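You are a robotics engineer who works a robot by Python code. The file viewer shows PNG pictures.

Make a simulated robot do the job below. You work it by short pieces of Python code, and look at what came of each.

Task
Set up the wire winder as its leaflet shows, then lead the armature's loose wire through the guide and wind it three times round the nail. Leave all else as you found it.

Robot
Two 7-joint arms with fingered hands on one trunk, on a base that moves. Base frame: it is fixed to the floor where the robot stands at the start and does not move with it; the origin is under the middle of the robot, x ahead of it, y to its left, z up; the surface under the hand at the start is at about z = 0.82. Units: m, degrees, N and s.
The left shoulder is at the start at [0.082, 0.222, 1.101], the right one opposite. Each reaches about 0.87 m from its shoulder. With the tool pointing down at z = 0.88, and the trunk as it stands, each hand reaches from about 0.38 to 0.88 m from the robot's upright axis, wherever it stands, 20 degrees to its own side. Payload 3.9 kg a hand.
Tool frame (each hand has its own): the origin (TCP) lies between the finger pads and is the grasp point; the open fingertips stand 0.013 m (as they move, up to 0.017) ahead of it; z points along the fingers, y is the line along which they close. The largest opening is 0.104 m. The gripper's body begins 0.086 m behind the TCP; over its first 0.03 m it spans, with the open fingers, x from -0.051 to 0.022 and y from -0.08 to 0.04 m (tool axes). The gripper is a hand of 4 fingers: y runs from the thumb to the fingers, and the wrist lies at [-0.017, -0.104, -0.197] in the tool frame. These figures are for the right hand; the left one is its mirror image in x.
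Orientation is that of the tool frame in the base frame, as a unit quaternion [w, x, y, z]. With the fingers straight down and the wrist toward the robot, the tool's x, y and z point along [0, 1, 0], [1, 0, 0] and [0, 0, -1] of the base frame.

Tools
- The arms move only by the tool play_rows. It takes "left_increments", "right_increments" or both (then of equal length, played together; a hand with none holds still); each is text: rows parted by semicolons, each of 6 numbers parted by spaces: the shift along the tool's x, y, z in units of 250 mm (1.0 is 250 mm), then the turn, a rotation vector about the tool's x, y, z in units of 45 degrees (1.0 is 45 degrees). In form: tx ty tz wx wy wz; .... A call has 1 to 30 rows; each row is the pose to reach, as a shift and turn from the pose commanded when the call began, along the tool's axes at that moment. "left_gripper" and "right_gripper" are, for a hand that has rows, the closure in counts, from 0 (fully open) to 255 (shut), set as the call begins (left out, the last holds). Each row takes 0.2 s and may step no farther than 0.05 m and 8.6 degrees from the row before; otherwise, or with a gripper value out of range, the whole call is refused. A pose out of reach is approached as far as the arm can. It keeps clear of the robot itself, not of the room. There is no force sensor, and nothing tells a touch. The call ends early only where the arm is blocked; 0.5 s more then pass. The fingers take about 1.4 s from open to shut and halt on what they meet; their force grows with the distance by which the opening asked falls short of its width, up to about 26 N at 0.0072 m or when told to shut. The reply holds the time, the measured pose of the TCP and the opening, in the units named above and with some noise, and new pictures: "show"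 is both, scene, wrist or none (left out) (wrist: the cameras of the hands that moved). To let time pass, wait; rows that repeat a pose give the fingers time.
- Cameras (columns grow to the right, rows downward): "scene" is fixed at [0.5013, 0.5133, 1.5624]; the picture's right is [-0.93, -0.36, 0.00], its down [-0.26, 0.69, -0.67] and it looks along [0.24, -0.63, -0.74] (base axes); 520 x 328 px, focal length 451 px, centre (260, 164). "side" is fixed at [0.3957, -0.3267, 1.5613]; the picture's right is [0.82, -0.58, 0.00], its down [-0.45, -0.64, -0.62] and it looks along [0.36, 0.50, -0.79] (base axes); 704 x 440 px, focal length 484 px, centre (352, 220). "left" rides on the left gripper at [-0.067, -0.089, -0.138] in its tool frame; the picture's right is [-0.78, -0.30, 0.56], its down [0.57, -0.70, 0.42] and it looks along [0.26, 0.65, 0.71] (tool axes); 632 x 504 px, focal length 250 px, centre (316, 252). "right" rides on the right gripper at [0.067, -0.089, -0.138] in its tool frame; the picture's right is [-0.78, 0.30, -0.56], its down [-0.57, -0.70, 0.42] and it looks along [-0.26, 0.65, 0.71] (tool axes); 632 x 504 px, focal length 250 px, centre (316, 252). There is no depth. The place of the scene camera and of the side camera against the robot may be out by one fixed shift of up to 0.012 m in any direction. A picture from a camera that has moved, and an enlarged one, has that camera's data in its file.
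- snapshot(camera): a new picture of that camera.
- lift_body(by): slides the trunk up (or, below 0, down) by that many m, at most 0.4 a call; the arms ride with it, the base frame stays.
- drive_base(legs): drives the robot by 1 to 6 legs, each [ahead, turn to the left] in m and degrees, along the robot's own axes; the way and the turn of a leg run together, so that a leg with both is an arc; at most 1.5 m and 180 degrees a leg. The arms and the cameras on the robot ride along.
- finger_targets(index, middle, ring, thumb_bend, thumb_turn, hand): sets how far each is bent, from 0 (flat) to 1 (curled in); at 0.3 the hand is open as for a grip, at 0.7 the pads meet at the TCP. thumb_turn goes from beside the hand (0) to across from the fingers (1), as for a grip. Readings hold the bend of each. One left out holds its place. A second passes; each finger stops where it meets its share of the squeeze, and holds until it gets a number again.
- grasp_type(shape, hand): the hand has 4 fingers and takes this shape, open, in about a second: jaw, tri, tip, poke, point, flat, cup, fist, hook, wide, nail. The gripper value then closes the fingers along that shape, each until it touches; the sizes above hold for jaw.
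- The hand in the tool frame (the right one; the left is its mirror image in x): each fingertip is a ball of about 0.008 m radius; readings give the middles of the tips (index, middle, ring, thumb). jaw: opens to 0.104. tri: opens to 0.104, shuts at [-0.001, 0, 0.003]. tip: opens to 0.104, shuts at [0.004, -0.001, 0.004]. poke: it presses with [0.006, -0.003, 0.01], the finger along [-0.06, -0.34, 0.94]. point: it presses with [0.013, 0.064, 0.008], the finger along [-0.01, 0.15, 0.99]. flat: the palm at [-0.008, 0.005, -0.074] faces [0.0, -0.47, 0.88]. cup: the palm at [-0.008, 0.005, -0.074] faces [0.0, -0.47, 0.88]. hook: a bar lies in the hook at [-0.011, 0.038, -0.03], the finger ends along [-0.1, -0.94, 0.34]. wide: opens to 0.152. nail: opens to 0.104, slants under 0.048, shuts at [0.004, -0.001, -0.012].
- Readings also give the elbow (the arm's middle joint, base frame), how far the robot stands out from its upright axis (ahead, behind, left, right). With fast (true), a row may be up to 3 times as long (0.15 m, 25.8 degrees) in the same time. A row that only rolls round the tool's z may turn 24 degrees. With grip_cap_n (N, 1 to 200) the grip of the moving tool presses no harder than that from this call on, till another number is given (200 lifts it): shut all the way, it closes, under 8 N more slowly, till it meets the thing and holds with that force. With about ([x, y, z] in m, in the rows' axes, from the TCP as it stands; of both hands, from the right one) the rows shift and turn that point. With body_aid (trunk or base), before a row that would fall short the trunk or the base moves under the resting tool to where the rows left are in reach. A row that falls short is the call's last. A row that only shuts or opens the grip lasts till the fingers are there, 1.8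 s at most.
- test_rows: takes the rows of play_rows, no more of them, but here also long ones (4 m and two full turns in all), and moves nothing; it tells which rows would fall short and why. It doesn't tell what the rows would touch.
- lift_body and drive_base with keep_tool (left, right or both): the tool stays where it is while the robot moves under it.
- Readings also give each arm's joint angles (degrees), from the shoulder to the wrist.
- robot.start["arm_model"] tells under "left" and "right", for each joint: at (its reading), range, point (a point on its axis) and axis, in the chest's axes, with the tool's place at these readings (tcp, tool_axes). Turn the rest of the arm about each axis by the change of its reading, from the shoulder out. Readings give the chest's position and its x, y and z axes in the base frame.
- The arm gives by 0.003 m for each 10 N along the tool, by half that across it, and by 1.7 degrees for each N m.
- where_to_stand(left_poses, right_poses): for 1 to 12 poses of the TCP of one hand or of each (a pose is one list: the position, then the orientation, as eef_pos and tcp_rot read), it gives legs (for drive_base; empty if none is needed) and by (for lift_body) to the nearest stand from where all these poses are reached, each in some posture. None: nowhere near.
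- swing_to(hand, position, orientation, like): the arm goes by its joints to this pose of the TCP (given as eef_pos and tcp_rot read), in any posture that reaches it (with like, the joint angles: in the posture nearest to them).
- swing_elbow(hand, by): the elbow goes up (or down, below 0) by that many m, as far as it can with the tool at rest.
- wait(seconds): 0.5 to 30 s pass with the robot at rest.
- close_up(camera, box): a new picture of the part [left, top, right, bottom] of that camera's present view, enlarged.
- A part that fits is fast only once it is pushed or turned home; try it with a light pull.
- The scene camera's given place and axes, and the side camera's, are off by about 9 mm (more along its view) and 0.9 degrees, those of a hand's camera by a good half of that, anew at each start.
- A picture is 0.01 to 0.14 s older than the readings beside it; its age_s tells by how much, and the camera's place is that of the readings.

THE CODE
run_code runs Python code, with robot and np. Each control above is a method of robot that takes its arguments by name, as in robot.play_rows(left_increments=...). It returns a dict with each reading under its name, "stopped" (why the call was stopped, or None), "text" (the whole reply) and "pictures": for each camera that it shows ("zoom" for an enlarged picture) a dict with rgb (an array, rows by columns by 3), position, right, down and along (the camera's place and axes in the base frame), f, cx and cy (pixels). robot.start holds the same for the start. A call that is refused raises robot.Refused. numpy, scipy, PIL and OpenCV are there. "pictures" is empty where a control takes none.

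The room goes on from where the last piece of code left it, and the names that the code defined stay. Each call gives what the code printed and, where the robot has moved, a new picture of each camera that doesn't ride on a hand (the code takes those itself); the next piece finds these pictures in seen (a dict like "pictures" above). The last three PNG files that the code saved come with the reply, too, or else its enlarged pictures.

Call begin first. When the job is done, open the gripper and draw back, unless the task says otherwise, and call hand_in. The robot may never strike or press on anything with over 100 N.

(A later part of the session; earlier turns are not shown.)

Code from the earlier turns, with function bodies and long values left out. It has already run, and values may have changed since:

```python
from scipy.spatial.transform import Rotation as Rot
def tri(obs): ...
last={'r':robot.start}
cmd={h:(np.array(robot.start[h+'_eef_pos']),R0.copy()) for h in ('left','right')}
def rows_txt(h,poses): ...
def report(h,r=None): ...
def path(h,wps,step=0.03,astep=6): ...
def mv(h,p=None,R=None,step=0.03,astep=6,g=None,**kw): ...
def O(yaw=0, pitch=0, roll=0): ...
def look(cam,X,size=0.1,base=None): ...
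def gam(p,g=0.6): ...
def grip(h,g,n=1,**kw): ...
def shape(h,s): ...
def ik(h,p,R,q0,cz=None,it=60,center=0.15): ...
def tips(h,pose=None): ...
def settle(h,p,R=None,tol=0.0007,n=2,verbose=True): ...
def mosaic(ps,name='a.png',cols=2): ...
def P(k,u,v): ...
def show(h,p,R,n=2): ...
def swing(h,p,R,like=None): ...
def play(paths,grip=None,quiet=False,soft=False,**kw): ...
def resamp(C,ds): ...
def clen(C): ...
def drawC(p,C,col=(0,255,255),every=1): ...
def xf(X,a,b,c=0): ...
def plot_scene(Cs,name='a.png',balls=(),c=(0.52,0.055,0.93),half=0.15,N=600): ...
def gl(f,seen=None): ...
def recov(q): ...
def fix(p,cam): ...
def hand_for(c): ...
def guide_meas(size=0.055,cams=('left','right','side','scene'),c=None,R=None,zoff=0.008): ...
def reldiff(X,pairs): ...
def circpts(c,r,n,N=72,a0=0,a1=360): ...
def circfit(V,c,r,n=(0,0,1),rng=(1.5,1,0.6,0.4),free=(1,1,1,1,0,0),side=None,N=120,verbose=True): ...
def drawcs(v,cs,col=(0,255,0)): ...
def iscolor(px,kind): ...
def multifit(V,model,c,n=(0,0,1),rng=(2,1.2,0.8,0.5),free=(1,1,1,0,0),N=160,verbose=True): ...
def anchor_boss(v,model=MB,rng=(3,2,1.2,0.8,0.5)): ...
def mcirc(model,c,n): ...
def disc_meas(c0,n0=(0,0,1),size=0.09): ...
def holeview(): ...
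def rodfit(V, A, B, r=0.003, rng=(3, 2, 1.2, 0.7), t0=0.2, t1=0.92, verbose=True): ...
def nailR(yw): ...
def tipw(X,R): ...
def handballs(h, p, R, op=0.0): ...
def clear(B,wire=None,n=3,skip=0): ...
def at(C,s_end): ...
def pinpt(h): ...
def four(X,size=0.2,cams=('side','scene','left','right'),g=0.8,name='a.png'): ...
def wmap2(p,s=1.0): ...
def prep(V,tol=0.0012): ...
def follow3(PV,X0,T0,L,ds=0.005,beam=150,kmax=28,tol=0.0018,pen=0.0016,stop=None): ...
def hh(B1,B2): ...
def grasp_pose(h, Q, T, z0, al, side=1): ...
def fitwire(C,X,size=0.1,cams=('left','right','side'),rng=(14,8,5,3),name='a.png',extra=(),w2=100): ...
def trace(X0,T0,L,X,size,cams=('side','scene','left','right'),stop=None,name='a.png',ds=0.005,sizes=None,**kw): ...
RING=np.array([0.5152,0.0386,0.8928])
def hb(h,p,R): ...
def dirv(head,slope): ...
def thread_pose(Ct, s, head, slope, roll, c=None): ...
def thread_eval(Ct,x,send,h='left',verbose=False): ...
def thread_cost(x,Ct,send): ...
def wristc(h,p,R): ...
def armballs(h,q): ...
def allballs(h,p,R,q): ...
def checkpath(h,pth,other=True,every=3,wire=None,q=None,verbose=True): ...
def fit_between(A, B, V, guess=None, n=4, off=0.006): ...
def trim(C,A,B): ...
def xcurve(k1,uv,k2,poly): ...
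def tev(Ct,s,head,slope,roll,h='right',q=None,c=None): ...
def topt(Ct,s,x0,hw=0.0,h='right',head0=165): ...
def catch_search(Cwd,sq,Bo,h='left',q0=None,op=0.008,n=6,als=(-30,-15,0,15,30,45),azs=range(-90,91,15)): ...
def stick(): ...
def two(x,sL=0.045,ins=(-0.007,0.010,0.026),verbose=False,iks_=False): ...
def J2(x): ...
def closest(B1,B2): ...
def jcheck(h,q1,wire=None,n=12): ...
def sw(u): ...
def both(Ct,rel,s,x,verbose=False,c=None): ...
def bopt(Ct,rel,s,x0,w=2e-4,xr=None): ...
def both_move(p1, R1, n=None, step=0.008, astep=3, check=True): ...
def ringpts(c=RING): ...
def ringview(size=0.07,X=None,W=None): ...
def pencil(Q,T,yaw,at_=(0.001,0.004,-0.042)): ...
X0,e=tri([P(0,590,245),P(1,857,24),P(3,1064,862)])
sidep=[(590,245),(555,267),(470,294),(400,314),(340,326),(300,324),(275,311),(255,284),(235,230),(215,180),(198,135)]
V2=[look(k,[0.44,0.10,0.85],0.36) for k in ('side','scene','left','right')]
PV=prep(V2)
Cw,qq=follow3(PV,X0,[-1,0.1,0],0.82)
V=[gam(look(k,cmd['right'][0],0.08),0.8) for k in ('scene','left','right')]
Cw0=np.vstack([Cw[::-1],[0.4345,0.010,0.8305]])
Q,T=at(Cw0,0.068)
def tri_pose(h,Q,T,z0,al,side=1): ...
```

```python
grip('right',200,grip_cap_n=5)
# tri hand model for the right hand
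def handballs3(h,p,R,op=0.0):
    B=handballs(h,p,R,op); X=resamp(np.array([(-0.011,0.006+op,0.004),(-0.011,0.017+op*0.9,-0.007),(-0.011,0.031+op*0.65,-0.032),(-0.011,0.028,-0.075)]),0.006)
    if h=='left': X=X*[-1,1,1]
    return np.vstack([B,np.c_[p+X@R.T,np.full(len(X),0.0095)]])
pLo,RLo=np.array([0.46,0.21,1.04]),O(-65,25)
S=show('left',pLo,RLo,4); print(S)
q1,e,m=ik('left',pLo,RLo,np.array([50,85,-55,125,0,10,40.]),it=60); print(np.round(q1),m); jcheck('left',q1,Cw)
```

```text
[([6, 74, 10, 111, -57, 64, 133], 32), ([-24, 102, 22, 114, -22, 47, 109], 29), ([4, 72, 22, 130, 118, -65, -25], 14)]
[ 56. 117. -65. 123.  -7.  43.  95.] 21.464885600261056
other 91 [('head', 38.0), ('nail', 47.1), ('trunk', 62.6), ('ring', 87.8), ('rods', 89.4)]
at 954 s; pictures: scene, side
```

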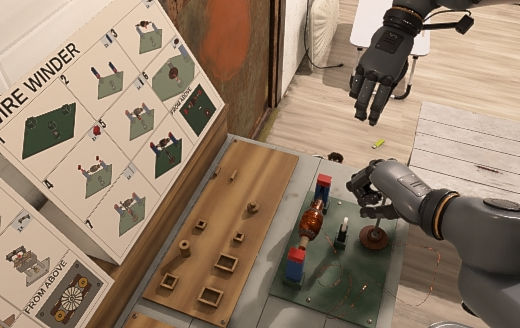

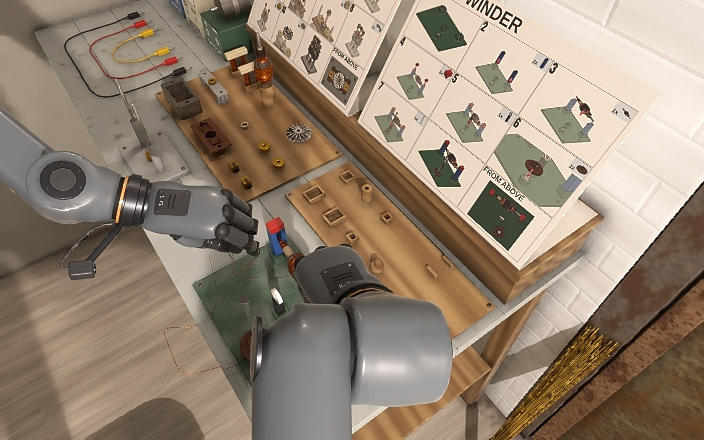

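```python
pLo=np.array([0.47,0.22,1.08])
LL=path('left',[(np.array([0.50,0.10,1.03]),Rot.from_rotvec(0.4*Rot.from_matrix(RLo@cmd['left'][1].T).as_rotvec()).as_matrix()@cmd['left'][1]),(pLo,RLo)],step=0.02,astep=5); checkpath('left',LL)
t=robot.test_rows(left_increments=rows_txt('left',LL))['text']; print(t[:100])
if t.startswith('every'): play({'left':LL}); print(last['r']['left_joint angles'])
Q=np.array([0.370,0.012,0.857]); pG,RG=tri_pose('right',Q,T,Rot.from_rotvec(T*np.radians(62)).apply([0,0,-1.]),10)
pso=pG-RG[:,2]*0.08+[0.01,-0.02,0.08]; q1,e,m=ik('right',pso,RG,np.array([43,53,-47,116,-88,83,-10.]),it=60); print(pso,np.round(q1),m,last['r']['right_joint angles']); jcheck('right',q1,Cw,n=25)
```

```text
left margin -1 other arm 116 [('head', 58.1), ('nail', 67.2), ('ring', 98.7), ('postL', 112.0)] q [137, 117, -120, 124, 149, -50, -47]
every row is in reach
left fingertips at the last pose, as now bent (base frame): [[0.469, 0.203, 1.
left pos [0.4698 0.2196 1.0805] err mm [-0.2 -0.4  0.5] aerr 0.32 w 0.0113 t 956.2 stop None
[144.6, 116.6, -128.3, 123.9, 148.8, -49.5, -47.0]
[ 0.3774 -0.0802  0.9778] [ 49.  80. -40. 122. -61.  84. -19.] 22.46045784601418 [68.1, 79.6, -43.9, 118.1, 119.6, -59.1, -20.7]
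other 186 [('head', 81.8), ('trunk', 86.5), ('nail', 90.7), ('wire', 134.2), ('postR', 136.3)]
at 956 s; pictures: scene, side
```

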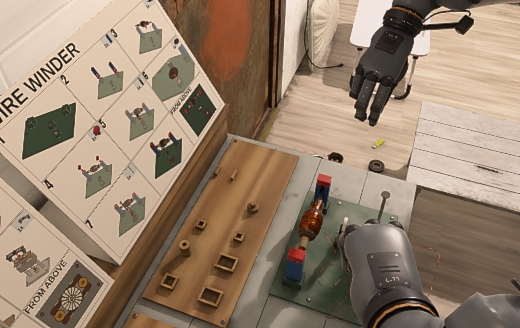

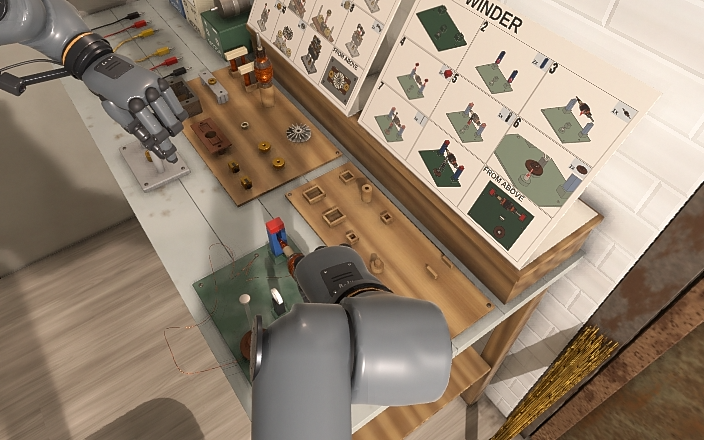

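```python
print(last['r']['left_elbow'])
r=robot.swing_elbow(hand='left',by=-0.2); last['r']=r; print(r['stopped'],r['left_joint angles'],r['left_elbow']); report('left')
pso=np.array([0.40,-0.17,1.06]); q1,e,m=ik('right',pso,RG,np.array([43,70,-40,116,-70,83,-10.]),it=60); print(np.round(q1),m); jcheck('right',q1,Cw,n=25)
swing('right',pso,RG,like=q1)
pth=path('right',[(pG-RG[:,2]*0.045,RG)],step=0.02); checkpath('right',pth,wire=Cw)
```

```text
[0.0781, 0.4992, 1.1903]
None [161.6, 119.2, -144.4, 123.4, 143.7, -51.2, -43.9] [0.0798, 0.4996, 1.1762]
left pos [0.4705 0.2208 1.0795] err mm [ 0.5  0.8 -0.5] aerr 0.22 w 0.0113 t 957.2 stop None
[ 52.  96. -38. 112. -46.  94. -35.] 21.044140369537246
other 263 [('trunk', 86.5), ('head', 115.7), ('nail', 124.6), ('postR', 136.3), ('arm', 167.8)]
right pos [ 0.3993 -0.1701  1.0596] err mm [-0.7 -0.1 -0.4] aerr 0.10 w 0.0214 t 961.4 stop None
[52.5, 97.8, -38.4, 112.8, -45.0, 93.6, -35.3]
right margin 22 other arm 257 [('wire', 33.7), ('table', 48.9), ('plate', 56.1), ('disc', 58.1)] q [52, 71, -58, 122, -73, 71, -16]
at 961 s; pictures: scene, side
```

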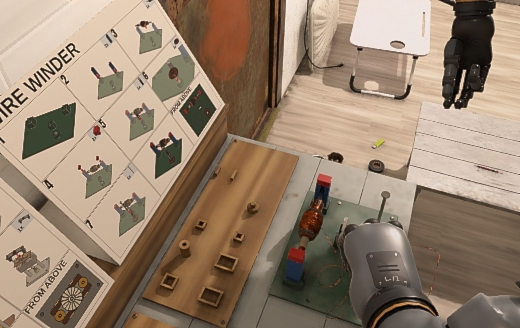

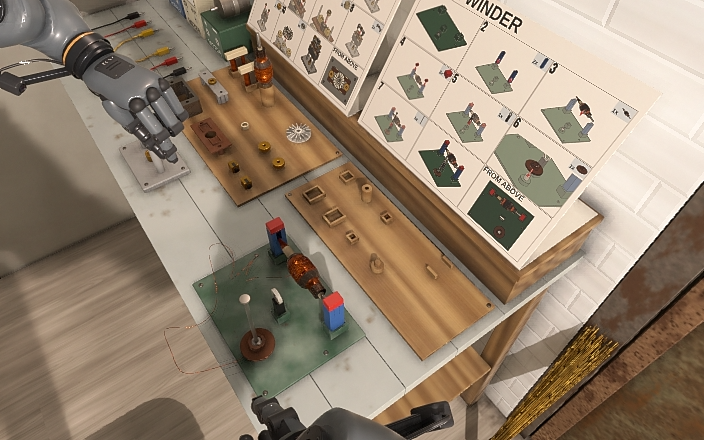

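```python
play({'right':pth}); print(last['r']['right_joint angles'])
V=four(Q+T*0.015,0.14)
```

```text
right pos [ 0.369  -0.03    0.8801] err mm [ 0.5 -0.2 -0.5] aerr 0.11 w 0.0214 t 964.2 stop None
[49.3, 71.5, -55.2, 122.0, -74.0, 72.1, -16.1]
at 964 s; pictures: scene, side, a.png
```

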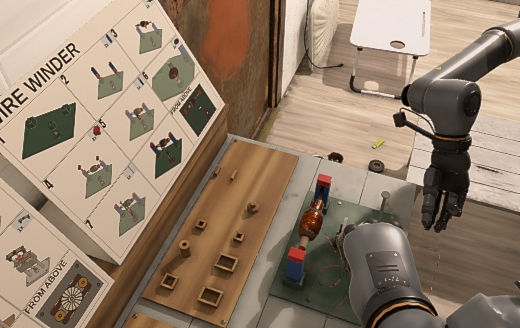

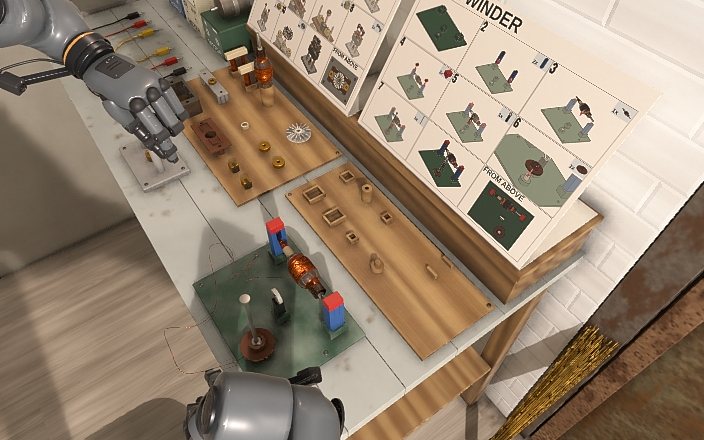

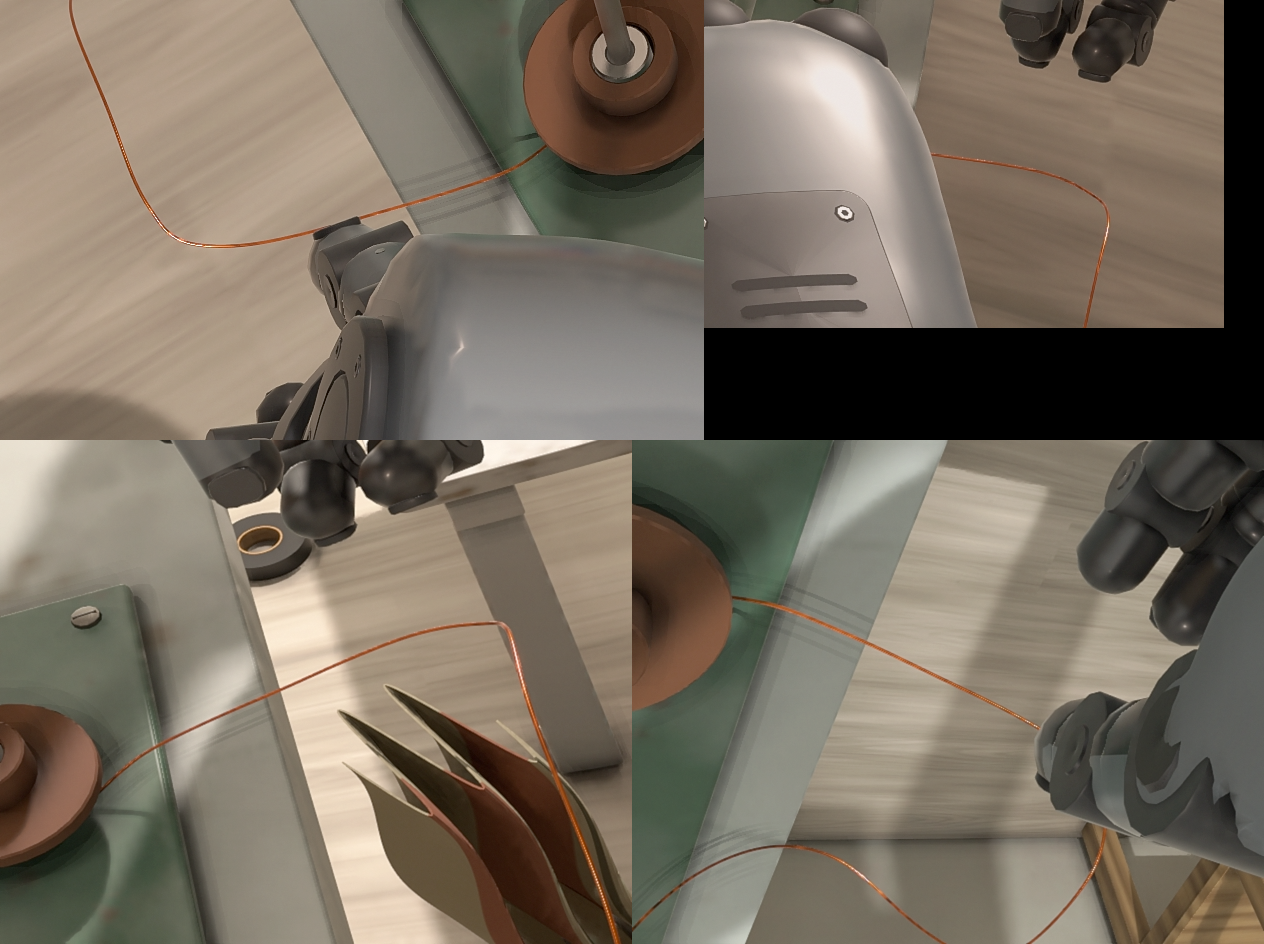

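```python
sidep=[(546,147),(510,169),(450,190),(400,205),(355,219),(315,231),(270,241),(220,247),(185,241),(160,222),(140,190)]
rightp=[(733,598),(780,606),(860,642),(950,686),(1038,729)]
scenep=[(932,155),(1000,162),(1060,174),(1095,192),(1108,215)]
for uv in [(102,790),(150,750),(220,719),(290,688),(360,656),(420,634),(470,625),(505,625)]:
    X,b=xcurve(2,uv,0,sidep); X2,b2=xcurve(2,uv,3,rightp); X3,b3=xcurve(2,uv,1,scenep); print(np.round(X,4),round(b[0],4),np.round(X2,4),round(b2[0],4),np.round(X3,4),round(b3[0],4))
for uv in scenep:
    X,b=xcurve(1,uv,0,sidep); print(np.round(X,4),round(b[0],4))
```

```text
[0.434  0.0098 0.8305] 0.0037 [0.4323 0.009  0.8304] 0.0073 [0.4092 0.0803 0.9273] 0.0244
[0.4218 0.0062 0.8375] 0.0 [0.4223 0.0043 0.8354] 0.0 [0.4049 0.0595 0.9061] 0.0153
[0.4042 0.0073 0.8445] 0.0001 [0.4045 0.0055 0.8425] 0.0001 [0.3981 0.0311 0.8739] 0.006
[0.3879 0.0088 0.8514] 0.0001 [0.388  0.0073 0.8498] 0.0 [0.3872 0.0139 0.8567] 0.0
[0.3726 0.0104 0.8584] 0.0001 [0.3727 0.0089 0.8569] 0.0 [0.3722 0.015  0.8632] 0.0001
[0.3607 0.0131 0.8638] 0.0 [0.3622 0.0104 0.86  ] 0.0032 [0.3605 0.0162 0.867 ] 0.0
[0.3519 0.0175 0.8676] 0.0001 [0.3569 0.0119 0.8585] 0.0109 [0.3519 0.0208 0.871 ] 0.0
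[0.3466 0.0246 0.8727] 0.0 [0.3533 0.0138 0.8568] 0.0151 [0.3468 0.0145 0.8618] 0.0008
[0.3927 0.0092 0.8478] 0.0001
[0.3743 0.0106 0.8566] 0.0001
[0.3582 0.0142 0.8645] 0.0001
[0.3487 0.0203 0.8694] 0.0
[0.3458 0.0318 0.8763] 0.0
at 964 s; pictures: none, as the robot has not moved
```

```python
Cs=resamp(np.array([(0.3607,0.0125,0.863),(0.3726,0.0098,0.8577),(0.388,0.008,0.8506),(0.4043,0.0065,0.8437),(0.42,0.0053,0.837),(0.4345,0.0095,0.830)]),0.002); print(clen(Cs))
Q=np.array([0.3725,0.0098,0.8577]); T=np.array([0.905,-0.105,-0.412]); T/=np.linalg.norm(T)
qT=np.array([65,45,-55,100,-70,45,150.])
for al in (0,8):
  for s,hd,sl,az in ((-0.007,180,32,-35),(0.01,180,32,-35),(0.025,178,32,-35),(0.045,172,28,-35),(0.045,172,28,-20),(0.045,172,28,-48)):
    Td=dirv(hd,sl); p,R=tri_pose('right',RING+Td*(s-0.068),Td,Rot.from_rotvec(Td*np.radians(az)).apply([0,0,-1.]),al); q,e,m=ik('right',p,R,qT,it=60)
    print(al,s,az,np.round(R[:,2],2),clear(handballs3('right',p,R),None,3),np.round(q).astype(int),round(m),clear(armballs('right',q),None,2))
```

```text
0.08184630627346087
0 -0.007 -35 [ 0.43  0.57 -0.69] [('arm', 12.6), ('postR', 16.6), ('head', 45.2)] [ 42  43 -41  88 -59  45  81] 56 [('trunk', 50.1), ('postR', 66.9)]
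0 0.01 -35 [ 0.43  0.57 -0.69] [('arm', 4.2), ('postR', 9.4), ('head', 28.7)] [ 40  44 -41  91 -60  44  81] 53 [('trunk', 52.4), ('postR', 63.9)]
0 0.025 -35 [ 0.45  0.56 -0.69] [('arm', 3.2), ('head', 12.9), ('postR', 13.2)] [ 37  45 -41  95 -62  40  83] 49 [('trunk', 55.9), ('postR', 64.8)]
0 0.045 -35 [ 0.46  0.51 -0.72] [('head', -4.3), ('ring', -1.7), ('nail', 3.2)] [ 35  49 -43 101 -66  33  93] 43 [('head', 62.1), ('trunk', 62.4)]
0 0.045 -20 [ 0.48  0.28 -0.83] [('head', -4.7), ('ring', -2.1), ('nail', 2.6)] [ 54  58 -56 106 -87  30 128] 38 [('head', 42.0), ('nail', 49.2)]
0 0.045 -48 [ 0.41  0.69 -0.59] [('ring', -2.2), ('head', 7.7), ('arm', 10.1)] [ 26  39 -36  95 -54  42  72] 49 [('table', 43.8), ('trunk', 49.5)]
8 -0.007 -35 [ 0.31  0.57 -0.76] [('arm', 12.6), ('postR', 19.2), ('ring', 49.2)] [ 48  42 -44  82 -56  52  84] 62 [('trunk', 47.5), ('postR', 71.4)]
8 0.01 -35 [ 0.31  0.57 -0.76] [('arm', 4.2), ('postR', 11.0), ('ring', 32.2)] [ 45  43 -44  86 -57  51  85] 58 [('trunk', 49.7), ('postR', 65.7)]
8 0.025 -35 [ 0.33  0.56 -0.76] [('arm', 3.2), ('postR', 10.4), ('ring', 17.3)] [ 42  45 -43  90 -59  48  87] 54 [('trunk', 53.2), ('postR', 63.6)]
8 0.045 -35 [ 0.33  0.53 -0.78] [('ring', -1.5), ('head', 7.9), ('arm', 9.0)] [ 39  48 -44  96 -62  40  95] 48 [('trunk', 59.0), ('postR', 64.7)]
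8 0.045 -20 [ 0.36  0.29 -0.89] [('ring', -0.9), ('arm', 7.4), ('head', 8.6)] [ 54  55 -56 100 -78  37 123] 44 [('head', 49.4), ('nail', 57.2)]
8 0.045 -48 [ 0.29  0.7  -0.65] [('ring', -1.8), ('arm', 10.1), ('stem', 13.0)] [ 32  40 -38  90 -51  49  77] 54 [('trunk', 48.8), ('table', 54.2)]
at 964 s; pictures: none, as the robot has not moved
```

```python
pG,RG=tri_pose('right',Q,T,Rot.from_rotvec(T*np.radians(62)).apply([0,0,-1.]),8)
pth=path('right',[(pG-RG[:,2]*0.025,RG),(pG,RG)],step=0.01); checkpath('right',pth); play({'right':pth}); settle('right',pG)
V=four(Q,0.08); print(tips('right'))
```

```text
right margin 23 other arm 225 [('table', 29.2), ('plate', 40.2), ('disc', 45.8), ('A_head', 48.6)] q [53, 63, -61, 119, -80, 69, -13]
right pos [0.373  0.0076 0.8587] err mm [ 0.6  0.4 -0.4] aerr 0.15 w 0.0214 t 965.6 stop None
settled [0.3729 0.0072 0.8592] err [0.5 0.  0.1] cmd off [0. 0. 0.]
[[ 0.372   0.0014  0.8391]
 [ 0.355   0.0059  0.8449]
 [ 0.3466 -0.0296  0.9005]
 [ 0.3819  0.0189  0.873 ]]
at 966 s; pictures: scene, side, a.png
```

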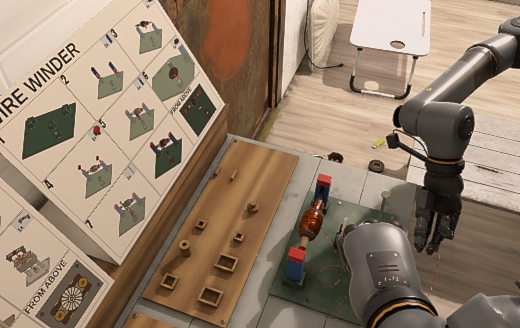

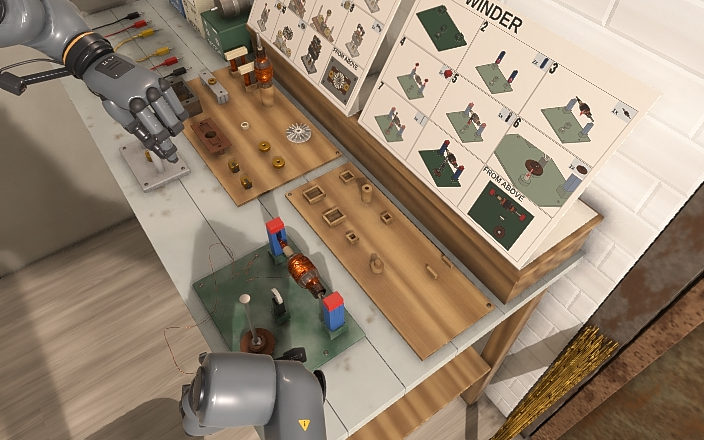

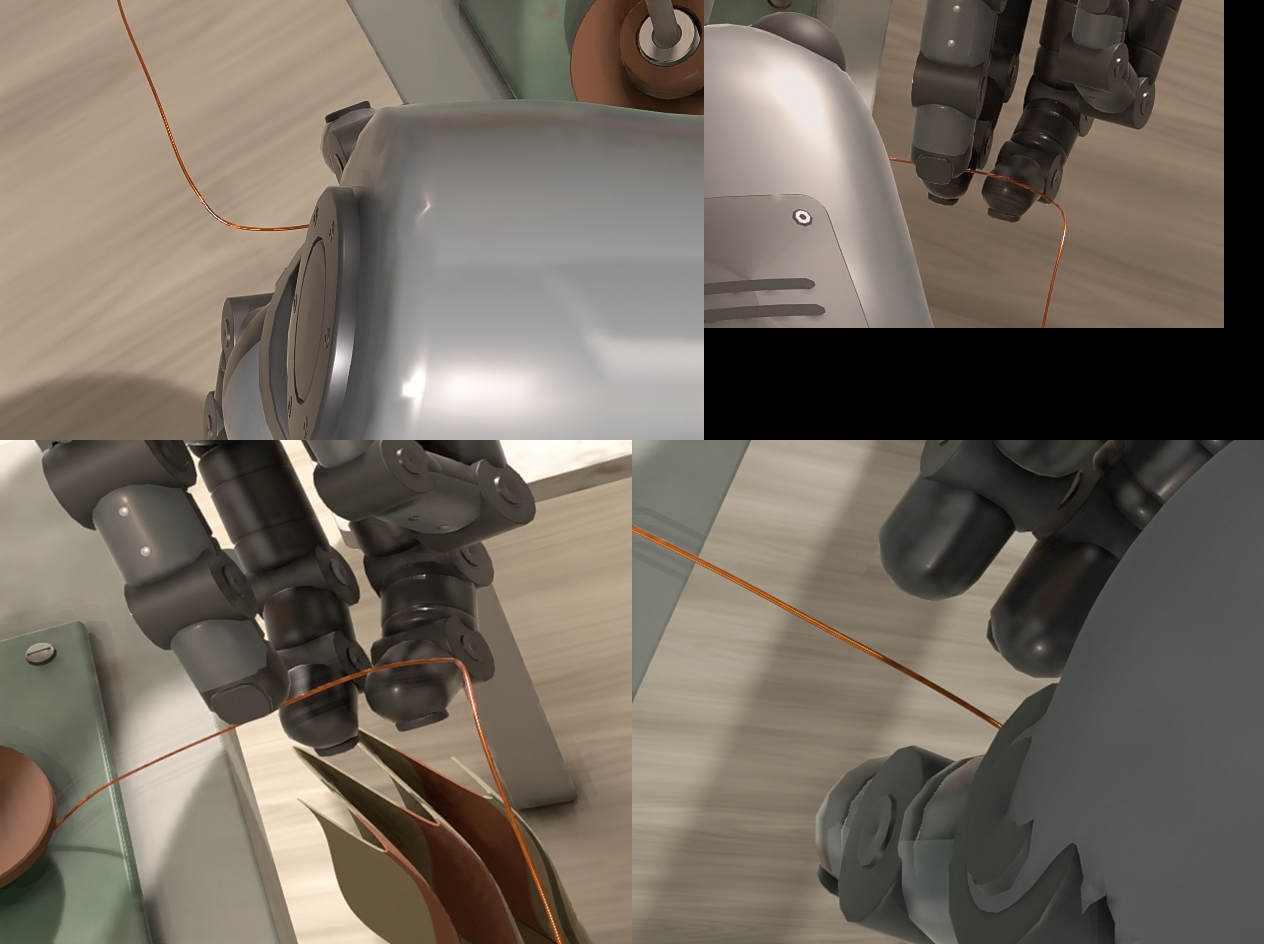

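```python
grip('right',236,grip_cap_n=5); grip('right',255,grip_cap_n=5); print(last['r']['right_fingertips'])
V=four(Q+T*0.01,0.12)
```

```text
[[0.0071, 0.0029, 0.004], [-0.0107, 0.0019, 0.0055], [-0.03, -0.0079, -0.0546], [-0.0007, -0.0069, 0.0034]]
at 969 s; pictures: scene, side, a.png
```

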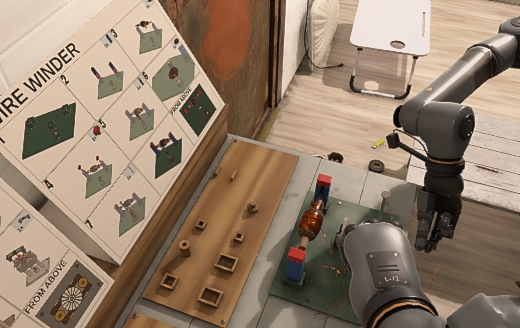

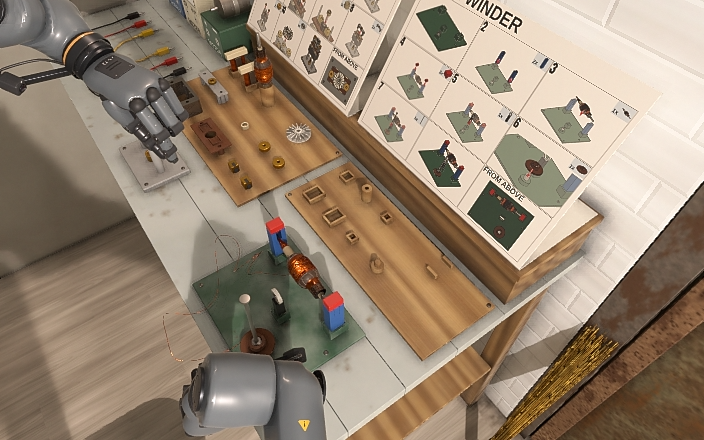

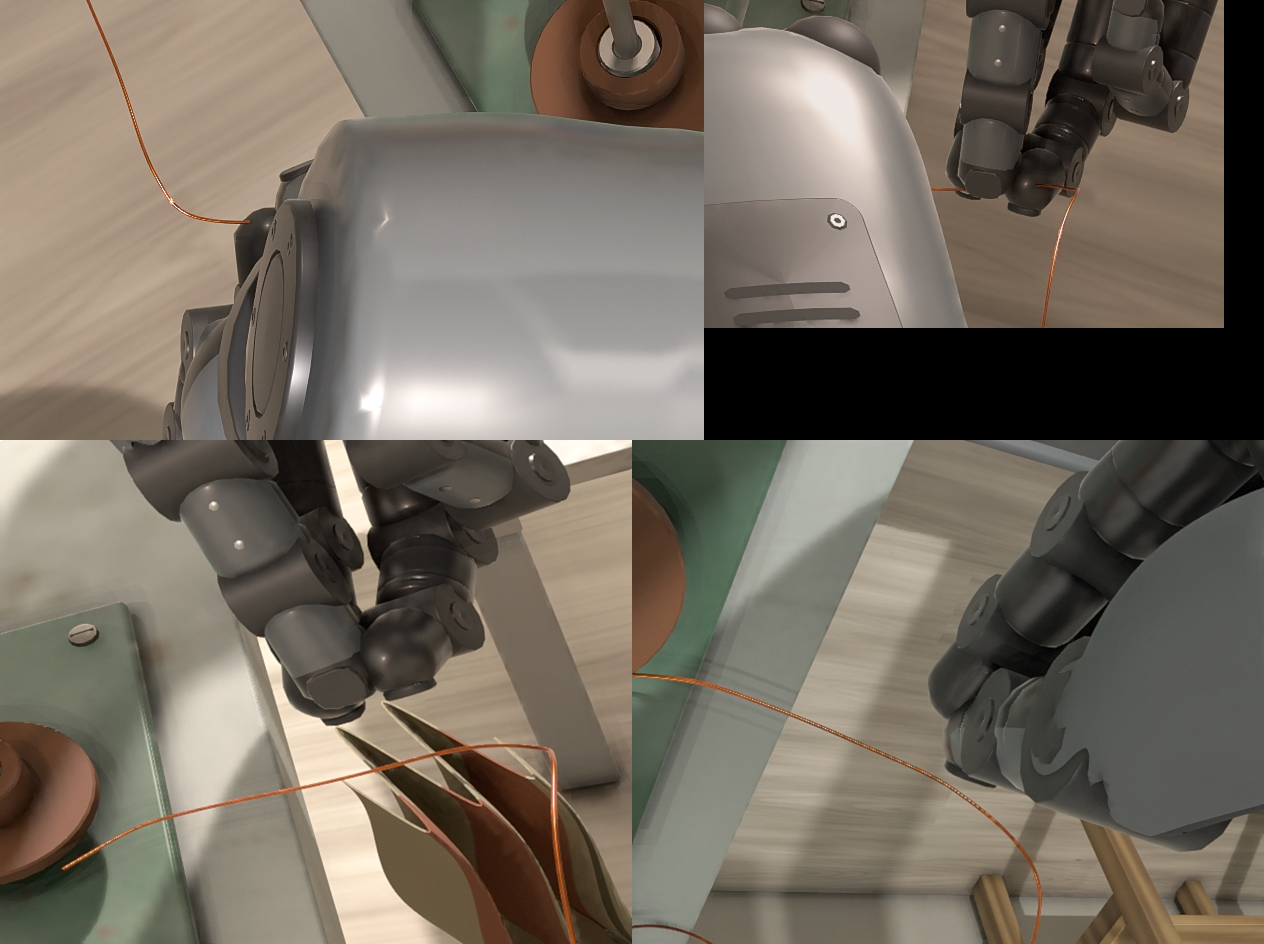

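```python
mv('right',cmd['right'][0]-RG[:,2]*0.015,None,step=0.01); shape('right','tip'); grip('right',205,grip_cap_n=5)
V=four(Q+T*0.015+[0,0.01,-0.005],0.14)
```

```text
right pos [ 0.3709 -0.0054  0.8675] err mm [-0.9  0.6  1.1] aerr 0.15 w 0.0001 t 971.6 stop None
at 975 s; pictures: scene, side, a.png
```

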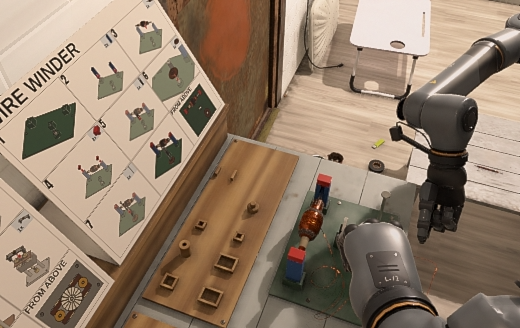

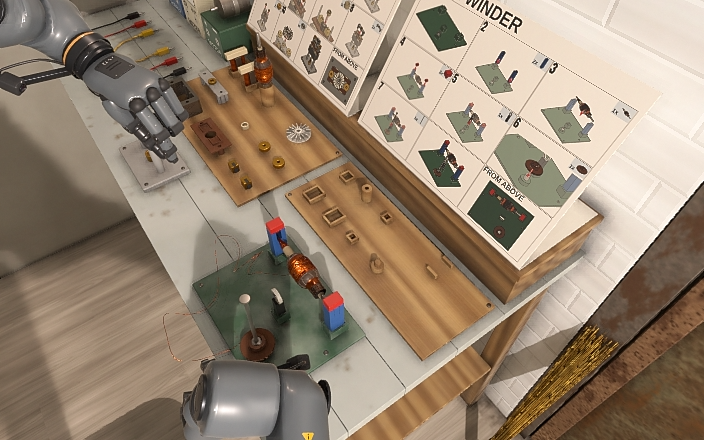

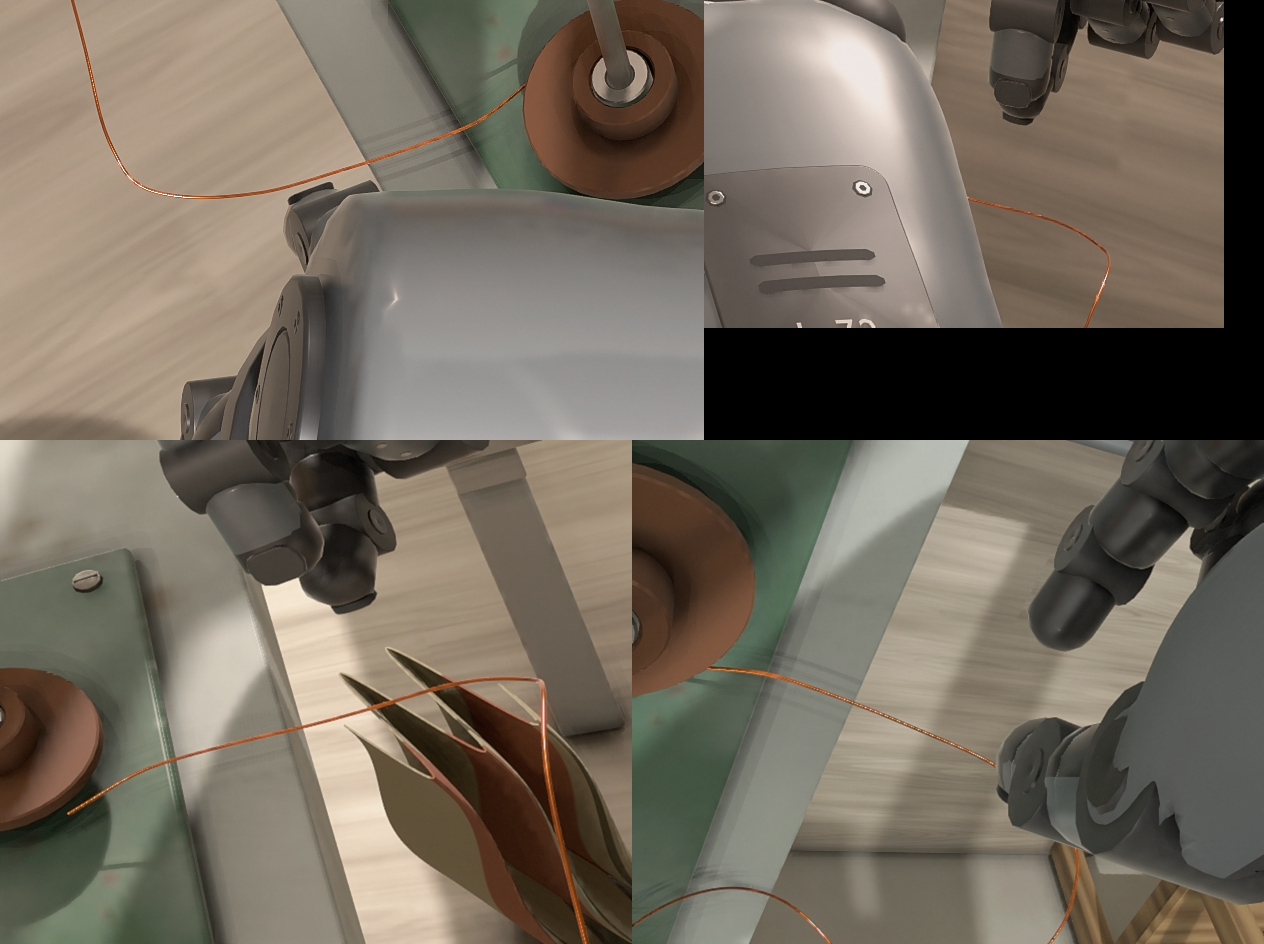

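```python
sidep=[(526,86),(490,112),(450,133),(400,151),(350,167),(300,183),(240,195),(180,196),(145,187),(120,163),(100,115)]
rightp=[(680,667),(710,668),(770,675),(850,703),(930,736),(996,765)]
pts=[]
for uv in [(68,814),(145,770),(230,745),(310,726),(380,706),(440,686),(500,678),(540,681)]:
    X,b=xcurve(2,uv,0,sidep); X2,b2=xcurve(2,uv,3,rightp); print(np.round(X,4),round(b[0],4),np.round(X2,4),round(b2[0],4)); pts.append(X if b2[0]>0.0005 else (X+X2)/2)
Cs=resamp(np.array(pts[::-1]),0.002); Q,T=at(Cs,0.069); print(clen(Cs),Q,T)
for az in (50,62,75):
    pG,RG=grasp_pose('right',Q,T,Rot.from_rotvec(T*np.radians(az)).apply([0,0,-1.]),0,1); q,e,m=ik('right',pG,RG,np.array(last['r']['right_joint angles']),it=60)
    print(az,np.round(RG[:,2],2),clear(handballs('right',pG,RG,0.011),None,2),np.round(q),round(m),clear(armballs('right',q),None,2))
```

```text
[0.4415 0.0315 0.8355] 0.0063 [0.4418 0.0311 0.8354] 0.006
[0.4247 0.0271 0.8411] 0.0 [0.4251 0.0257 0.8395] 0.0
[0.4054 0.028  0.8454] 0.0001 [0.4056 0.0268 0.844 ] 0.0001
[0.3887 0.0305 0.8495] 0.0001 [0.3888 0.0294 0.8482] 0.0001
[0.3748 0.0327 0.8541] 0.0001 [0.3748 0.0313 0.8525] 0.0
[0.3633 0.0355 0.8598] 0.0 [0.3665 0.0319 0.8537] 0.0067
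[0.3533 0.0405 0.8645] 0.0 [0.3605 0.0338 0.8519] 0.0154
[0.3477 0.0569 0.8801] 0.0 [0.3566 0.0361 0.8498] 0.0198
0.11912808296465455 [0.3759 0.0318 0.853 ] [ 0.9096 -0.1844 -0.3724]
50 [-0.08  0.8  -0.6 ] [('head', 14.8), ('nail', 22.3)] [ 63.  52. -72. 101. -58.  78.   2.] 37 [('head', -3.6), ('nail', 3.9)]
62 [ 0.    0.9  -0.44] [('table', 34.6), ('nail', 35.9)] [ 51.  56. -65. 106. -59.  71.  -4.] 38 [('head', 22.8), ('nail', 29.4)]
75 [ 0.1   0.97 -0.24] [('table', 33.8), ('disc', 38.6)] [ 39.  59. -59. 110. -57.  63. -14.] 34 [('head', 53.8), ('table', 55.9)]
at 975 s; pictures: none, as the robot has not moved
```

```python
pG,RG=grasp_pose('right',Q,T,Rot.from_rotvec(T*np.radians(73)).apply([0,0,-1.]),0,1)
pth=path('right',[(pG-RG[:,2]*0.028,RG),(pG,RG)],step=0.01,astep=5); checkpath('right',pth); play({'right':pth}); settle('right',pG)
V=four(Q,0.08); print(tips('right'))
```

```text
right margin 26 other arm 241 [('table', 30.2), ('disc', 41.4), ('plate', 42.2), ('nail', 45.0)] q [41, 58, -59, 109, -58, 65, -12]
right pos [0.3722 0.03   0.8561] err mm [-0.5  0.2  0.2] aerr 0.27 w 0.0207 t 977.3 stop None
settled [0.3731 0.0292 0.8567] err [ 0.4 -0.6  0.8] cmd off [ 0.4 -0.3  1. ]
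[[ 0.3639  0.0298  0.8413]
 [ 0.3675 -0.0113  0.8806]
 [ 0.3584 -0.0135  0.8999]
 [ 0.389   0.0344  0.8669]]
at 978 s; pictures: scene, side, a.png
```

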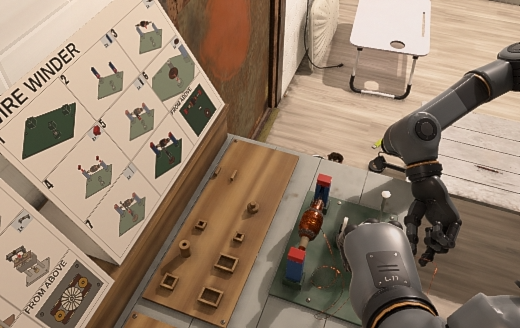

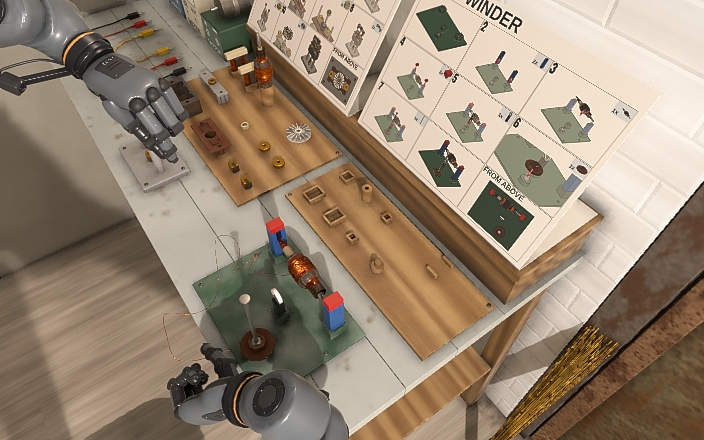

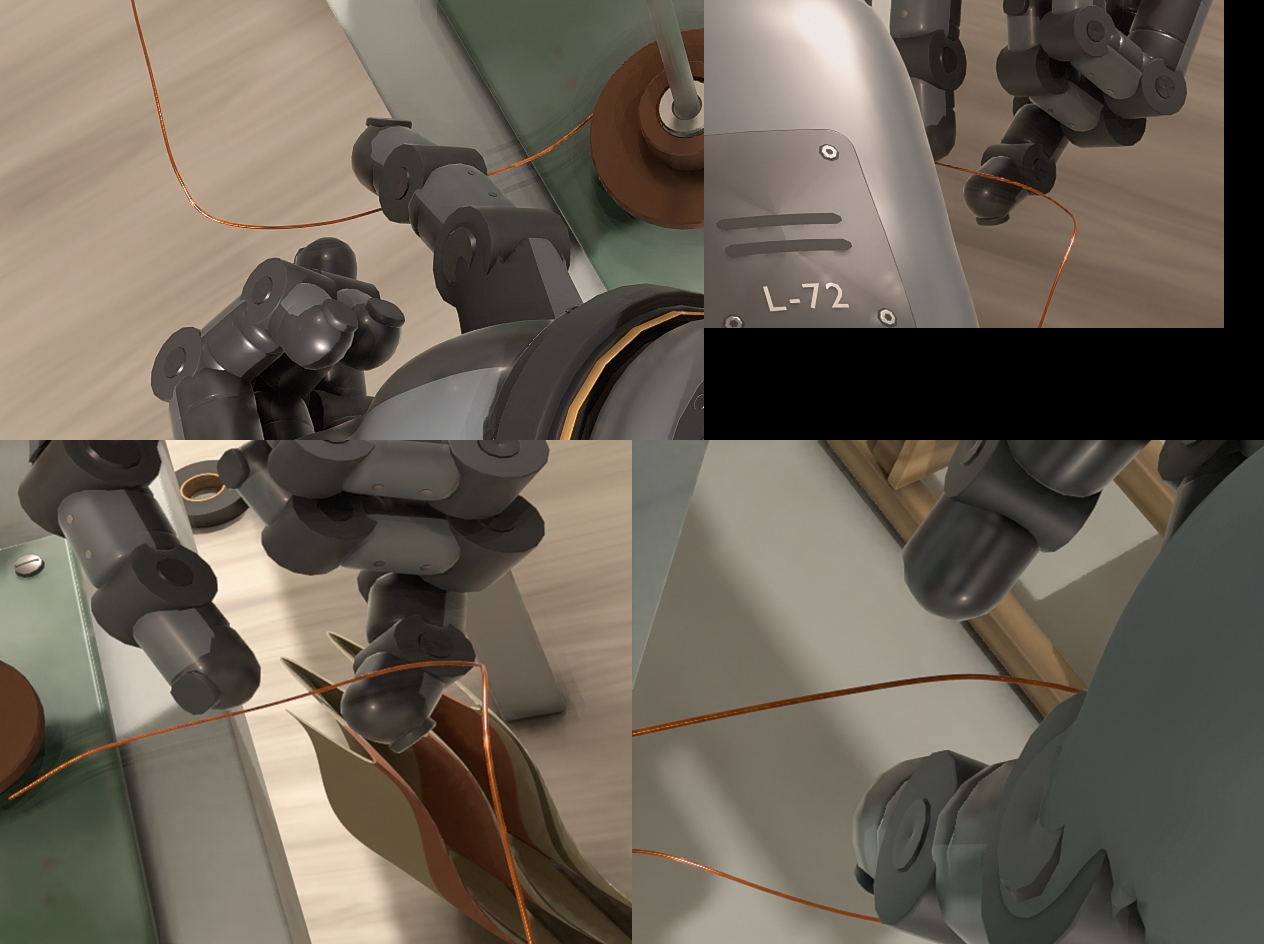

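```python
grip('right',232,grip_cap_n=5); grip('right',255,grip_cap_n=5); print(last['r']['right_fingertips'])
p0=cmd['right'][0]
pth=path('right',[(p0+[-0.015,0.01,0.004],None),(p0+[-0.02,0.02,0.06],None)],step=0.012); checkpath('right',pth); play({'right':pth})
A=pinpt('right'); V=four(A+[0.02,0.02,-0.01],0.2)
```

```text
[[0.0067, 0.0025, 0.0043], [-0.0111, -0.0032, -0.046], [-0.0301, -0.0068, -0.0542], [-0.0001, -0.0059, 0.0041]]
right margin 28 other arm 228 [('table', 37.5), ('A_head', 41.7), ('disc', 47.2), ('nail', 49.1)] q [45, 58, -56, 116, -57, 64, -2]
right pos [0.3539 0.0474 0.9167] err mm [ 0.7 -2.  -0.2] aerr 0.18 w 0.0 t 982.2 stop None
at 983 s; pictures: scene, side, a.png
```

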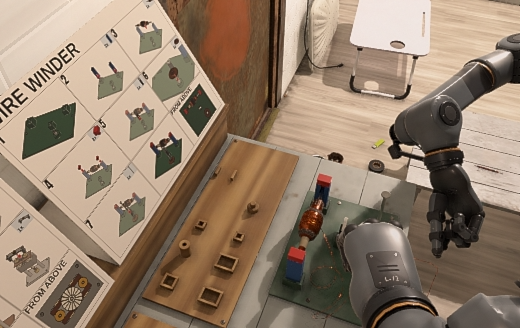

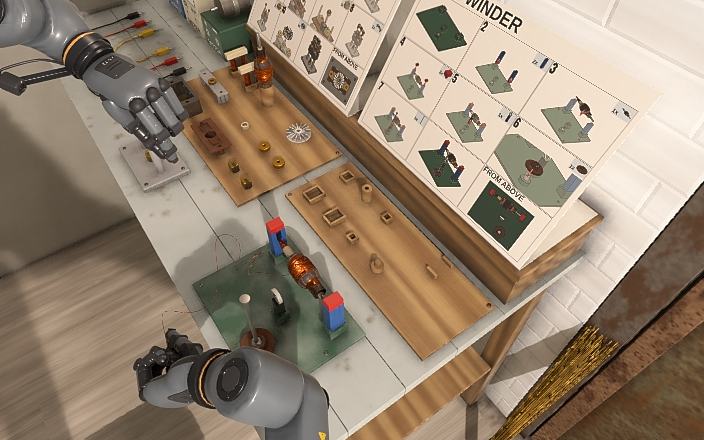

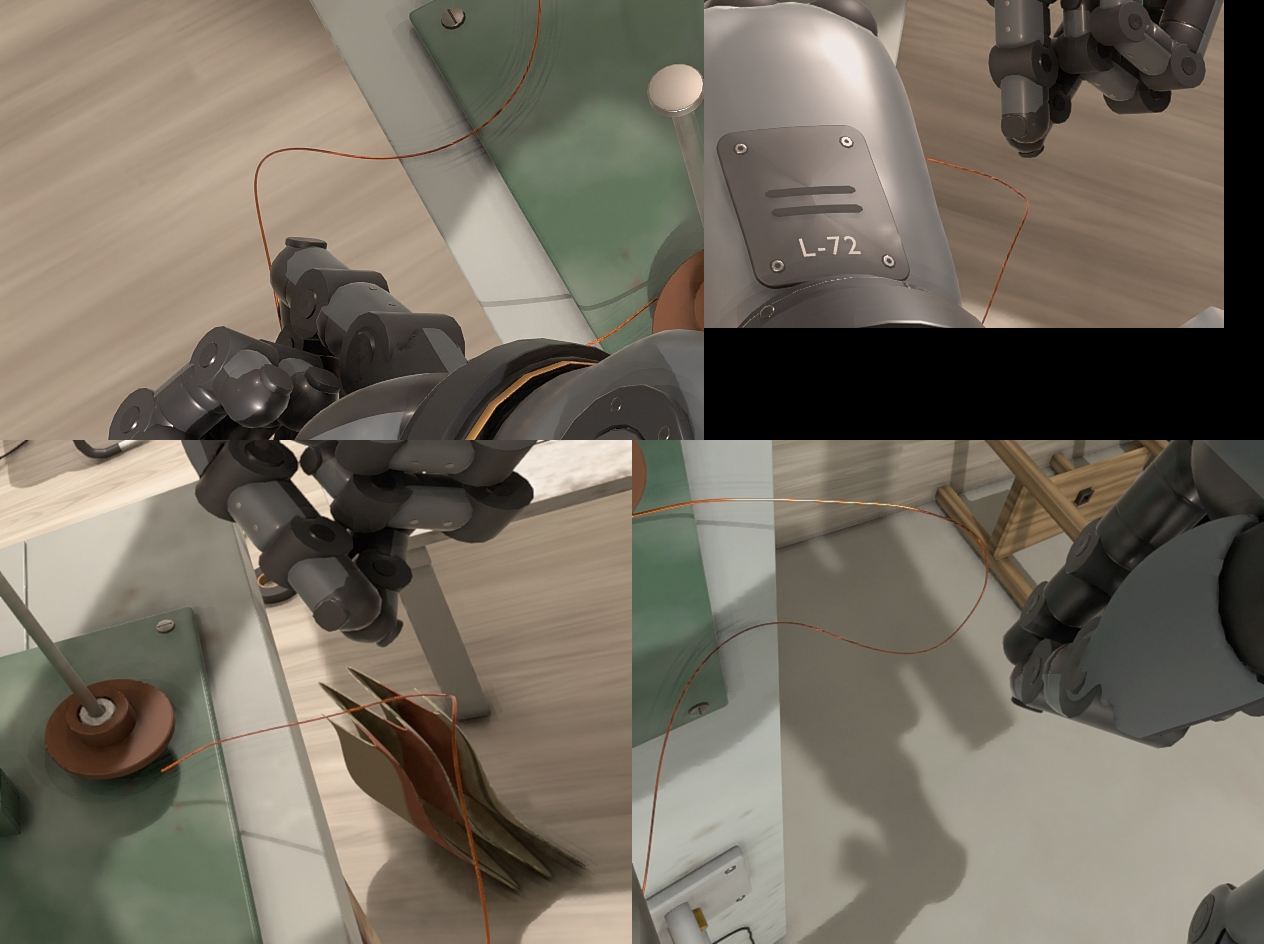

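```python
grip('right',212,grip_cap_n=5)
pth=path('right',[(p0-RG[:,2]*0.022+[0,0,0.012],None),(p0-RG[:,2]*0.02,None)],step=0.012); play({'right':pth})
V=four(Q+T*0.015,0.13)
```

```text
right pos [0.3717 0.0108 0.8606] err mm [ 0.2  0.5 -1.8] aerr 0.27 w 0.0175 t 988.3 stop None
at 988 s; pictures: scene, side, a.png
```

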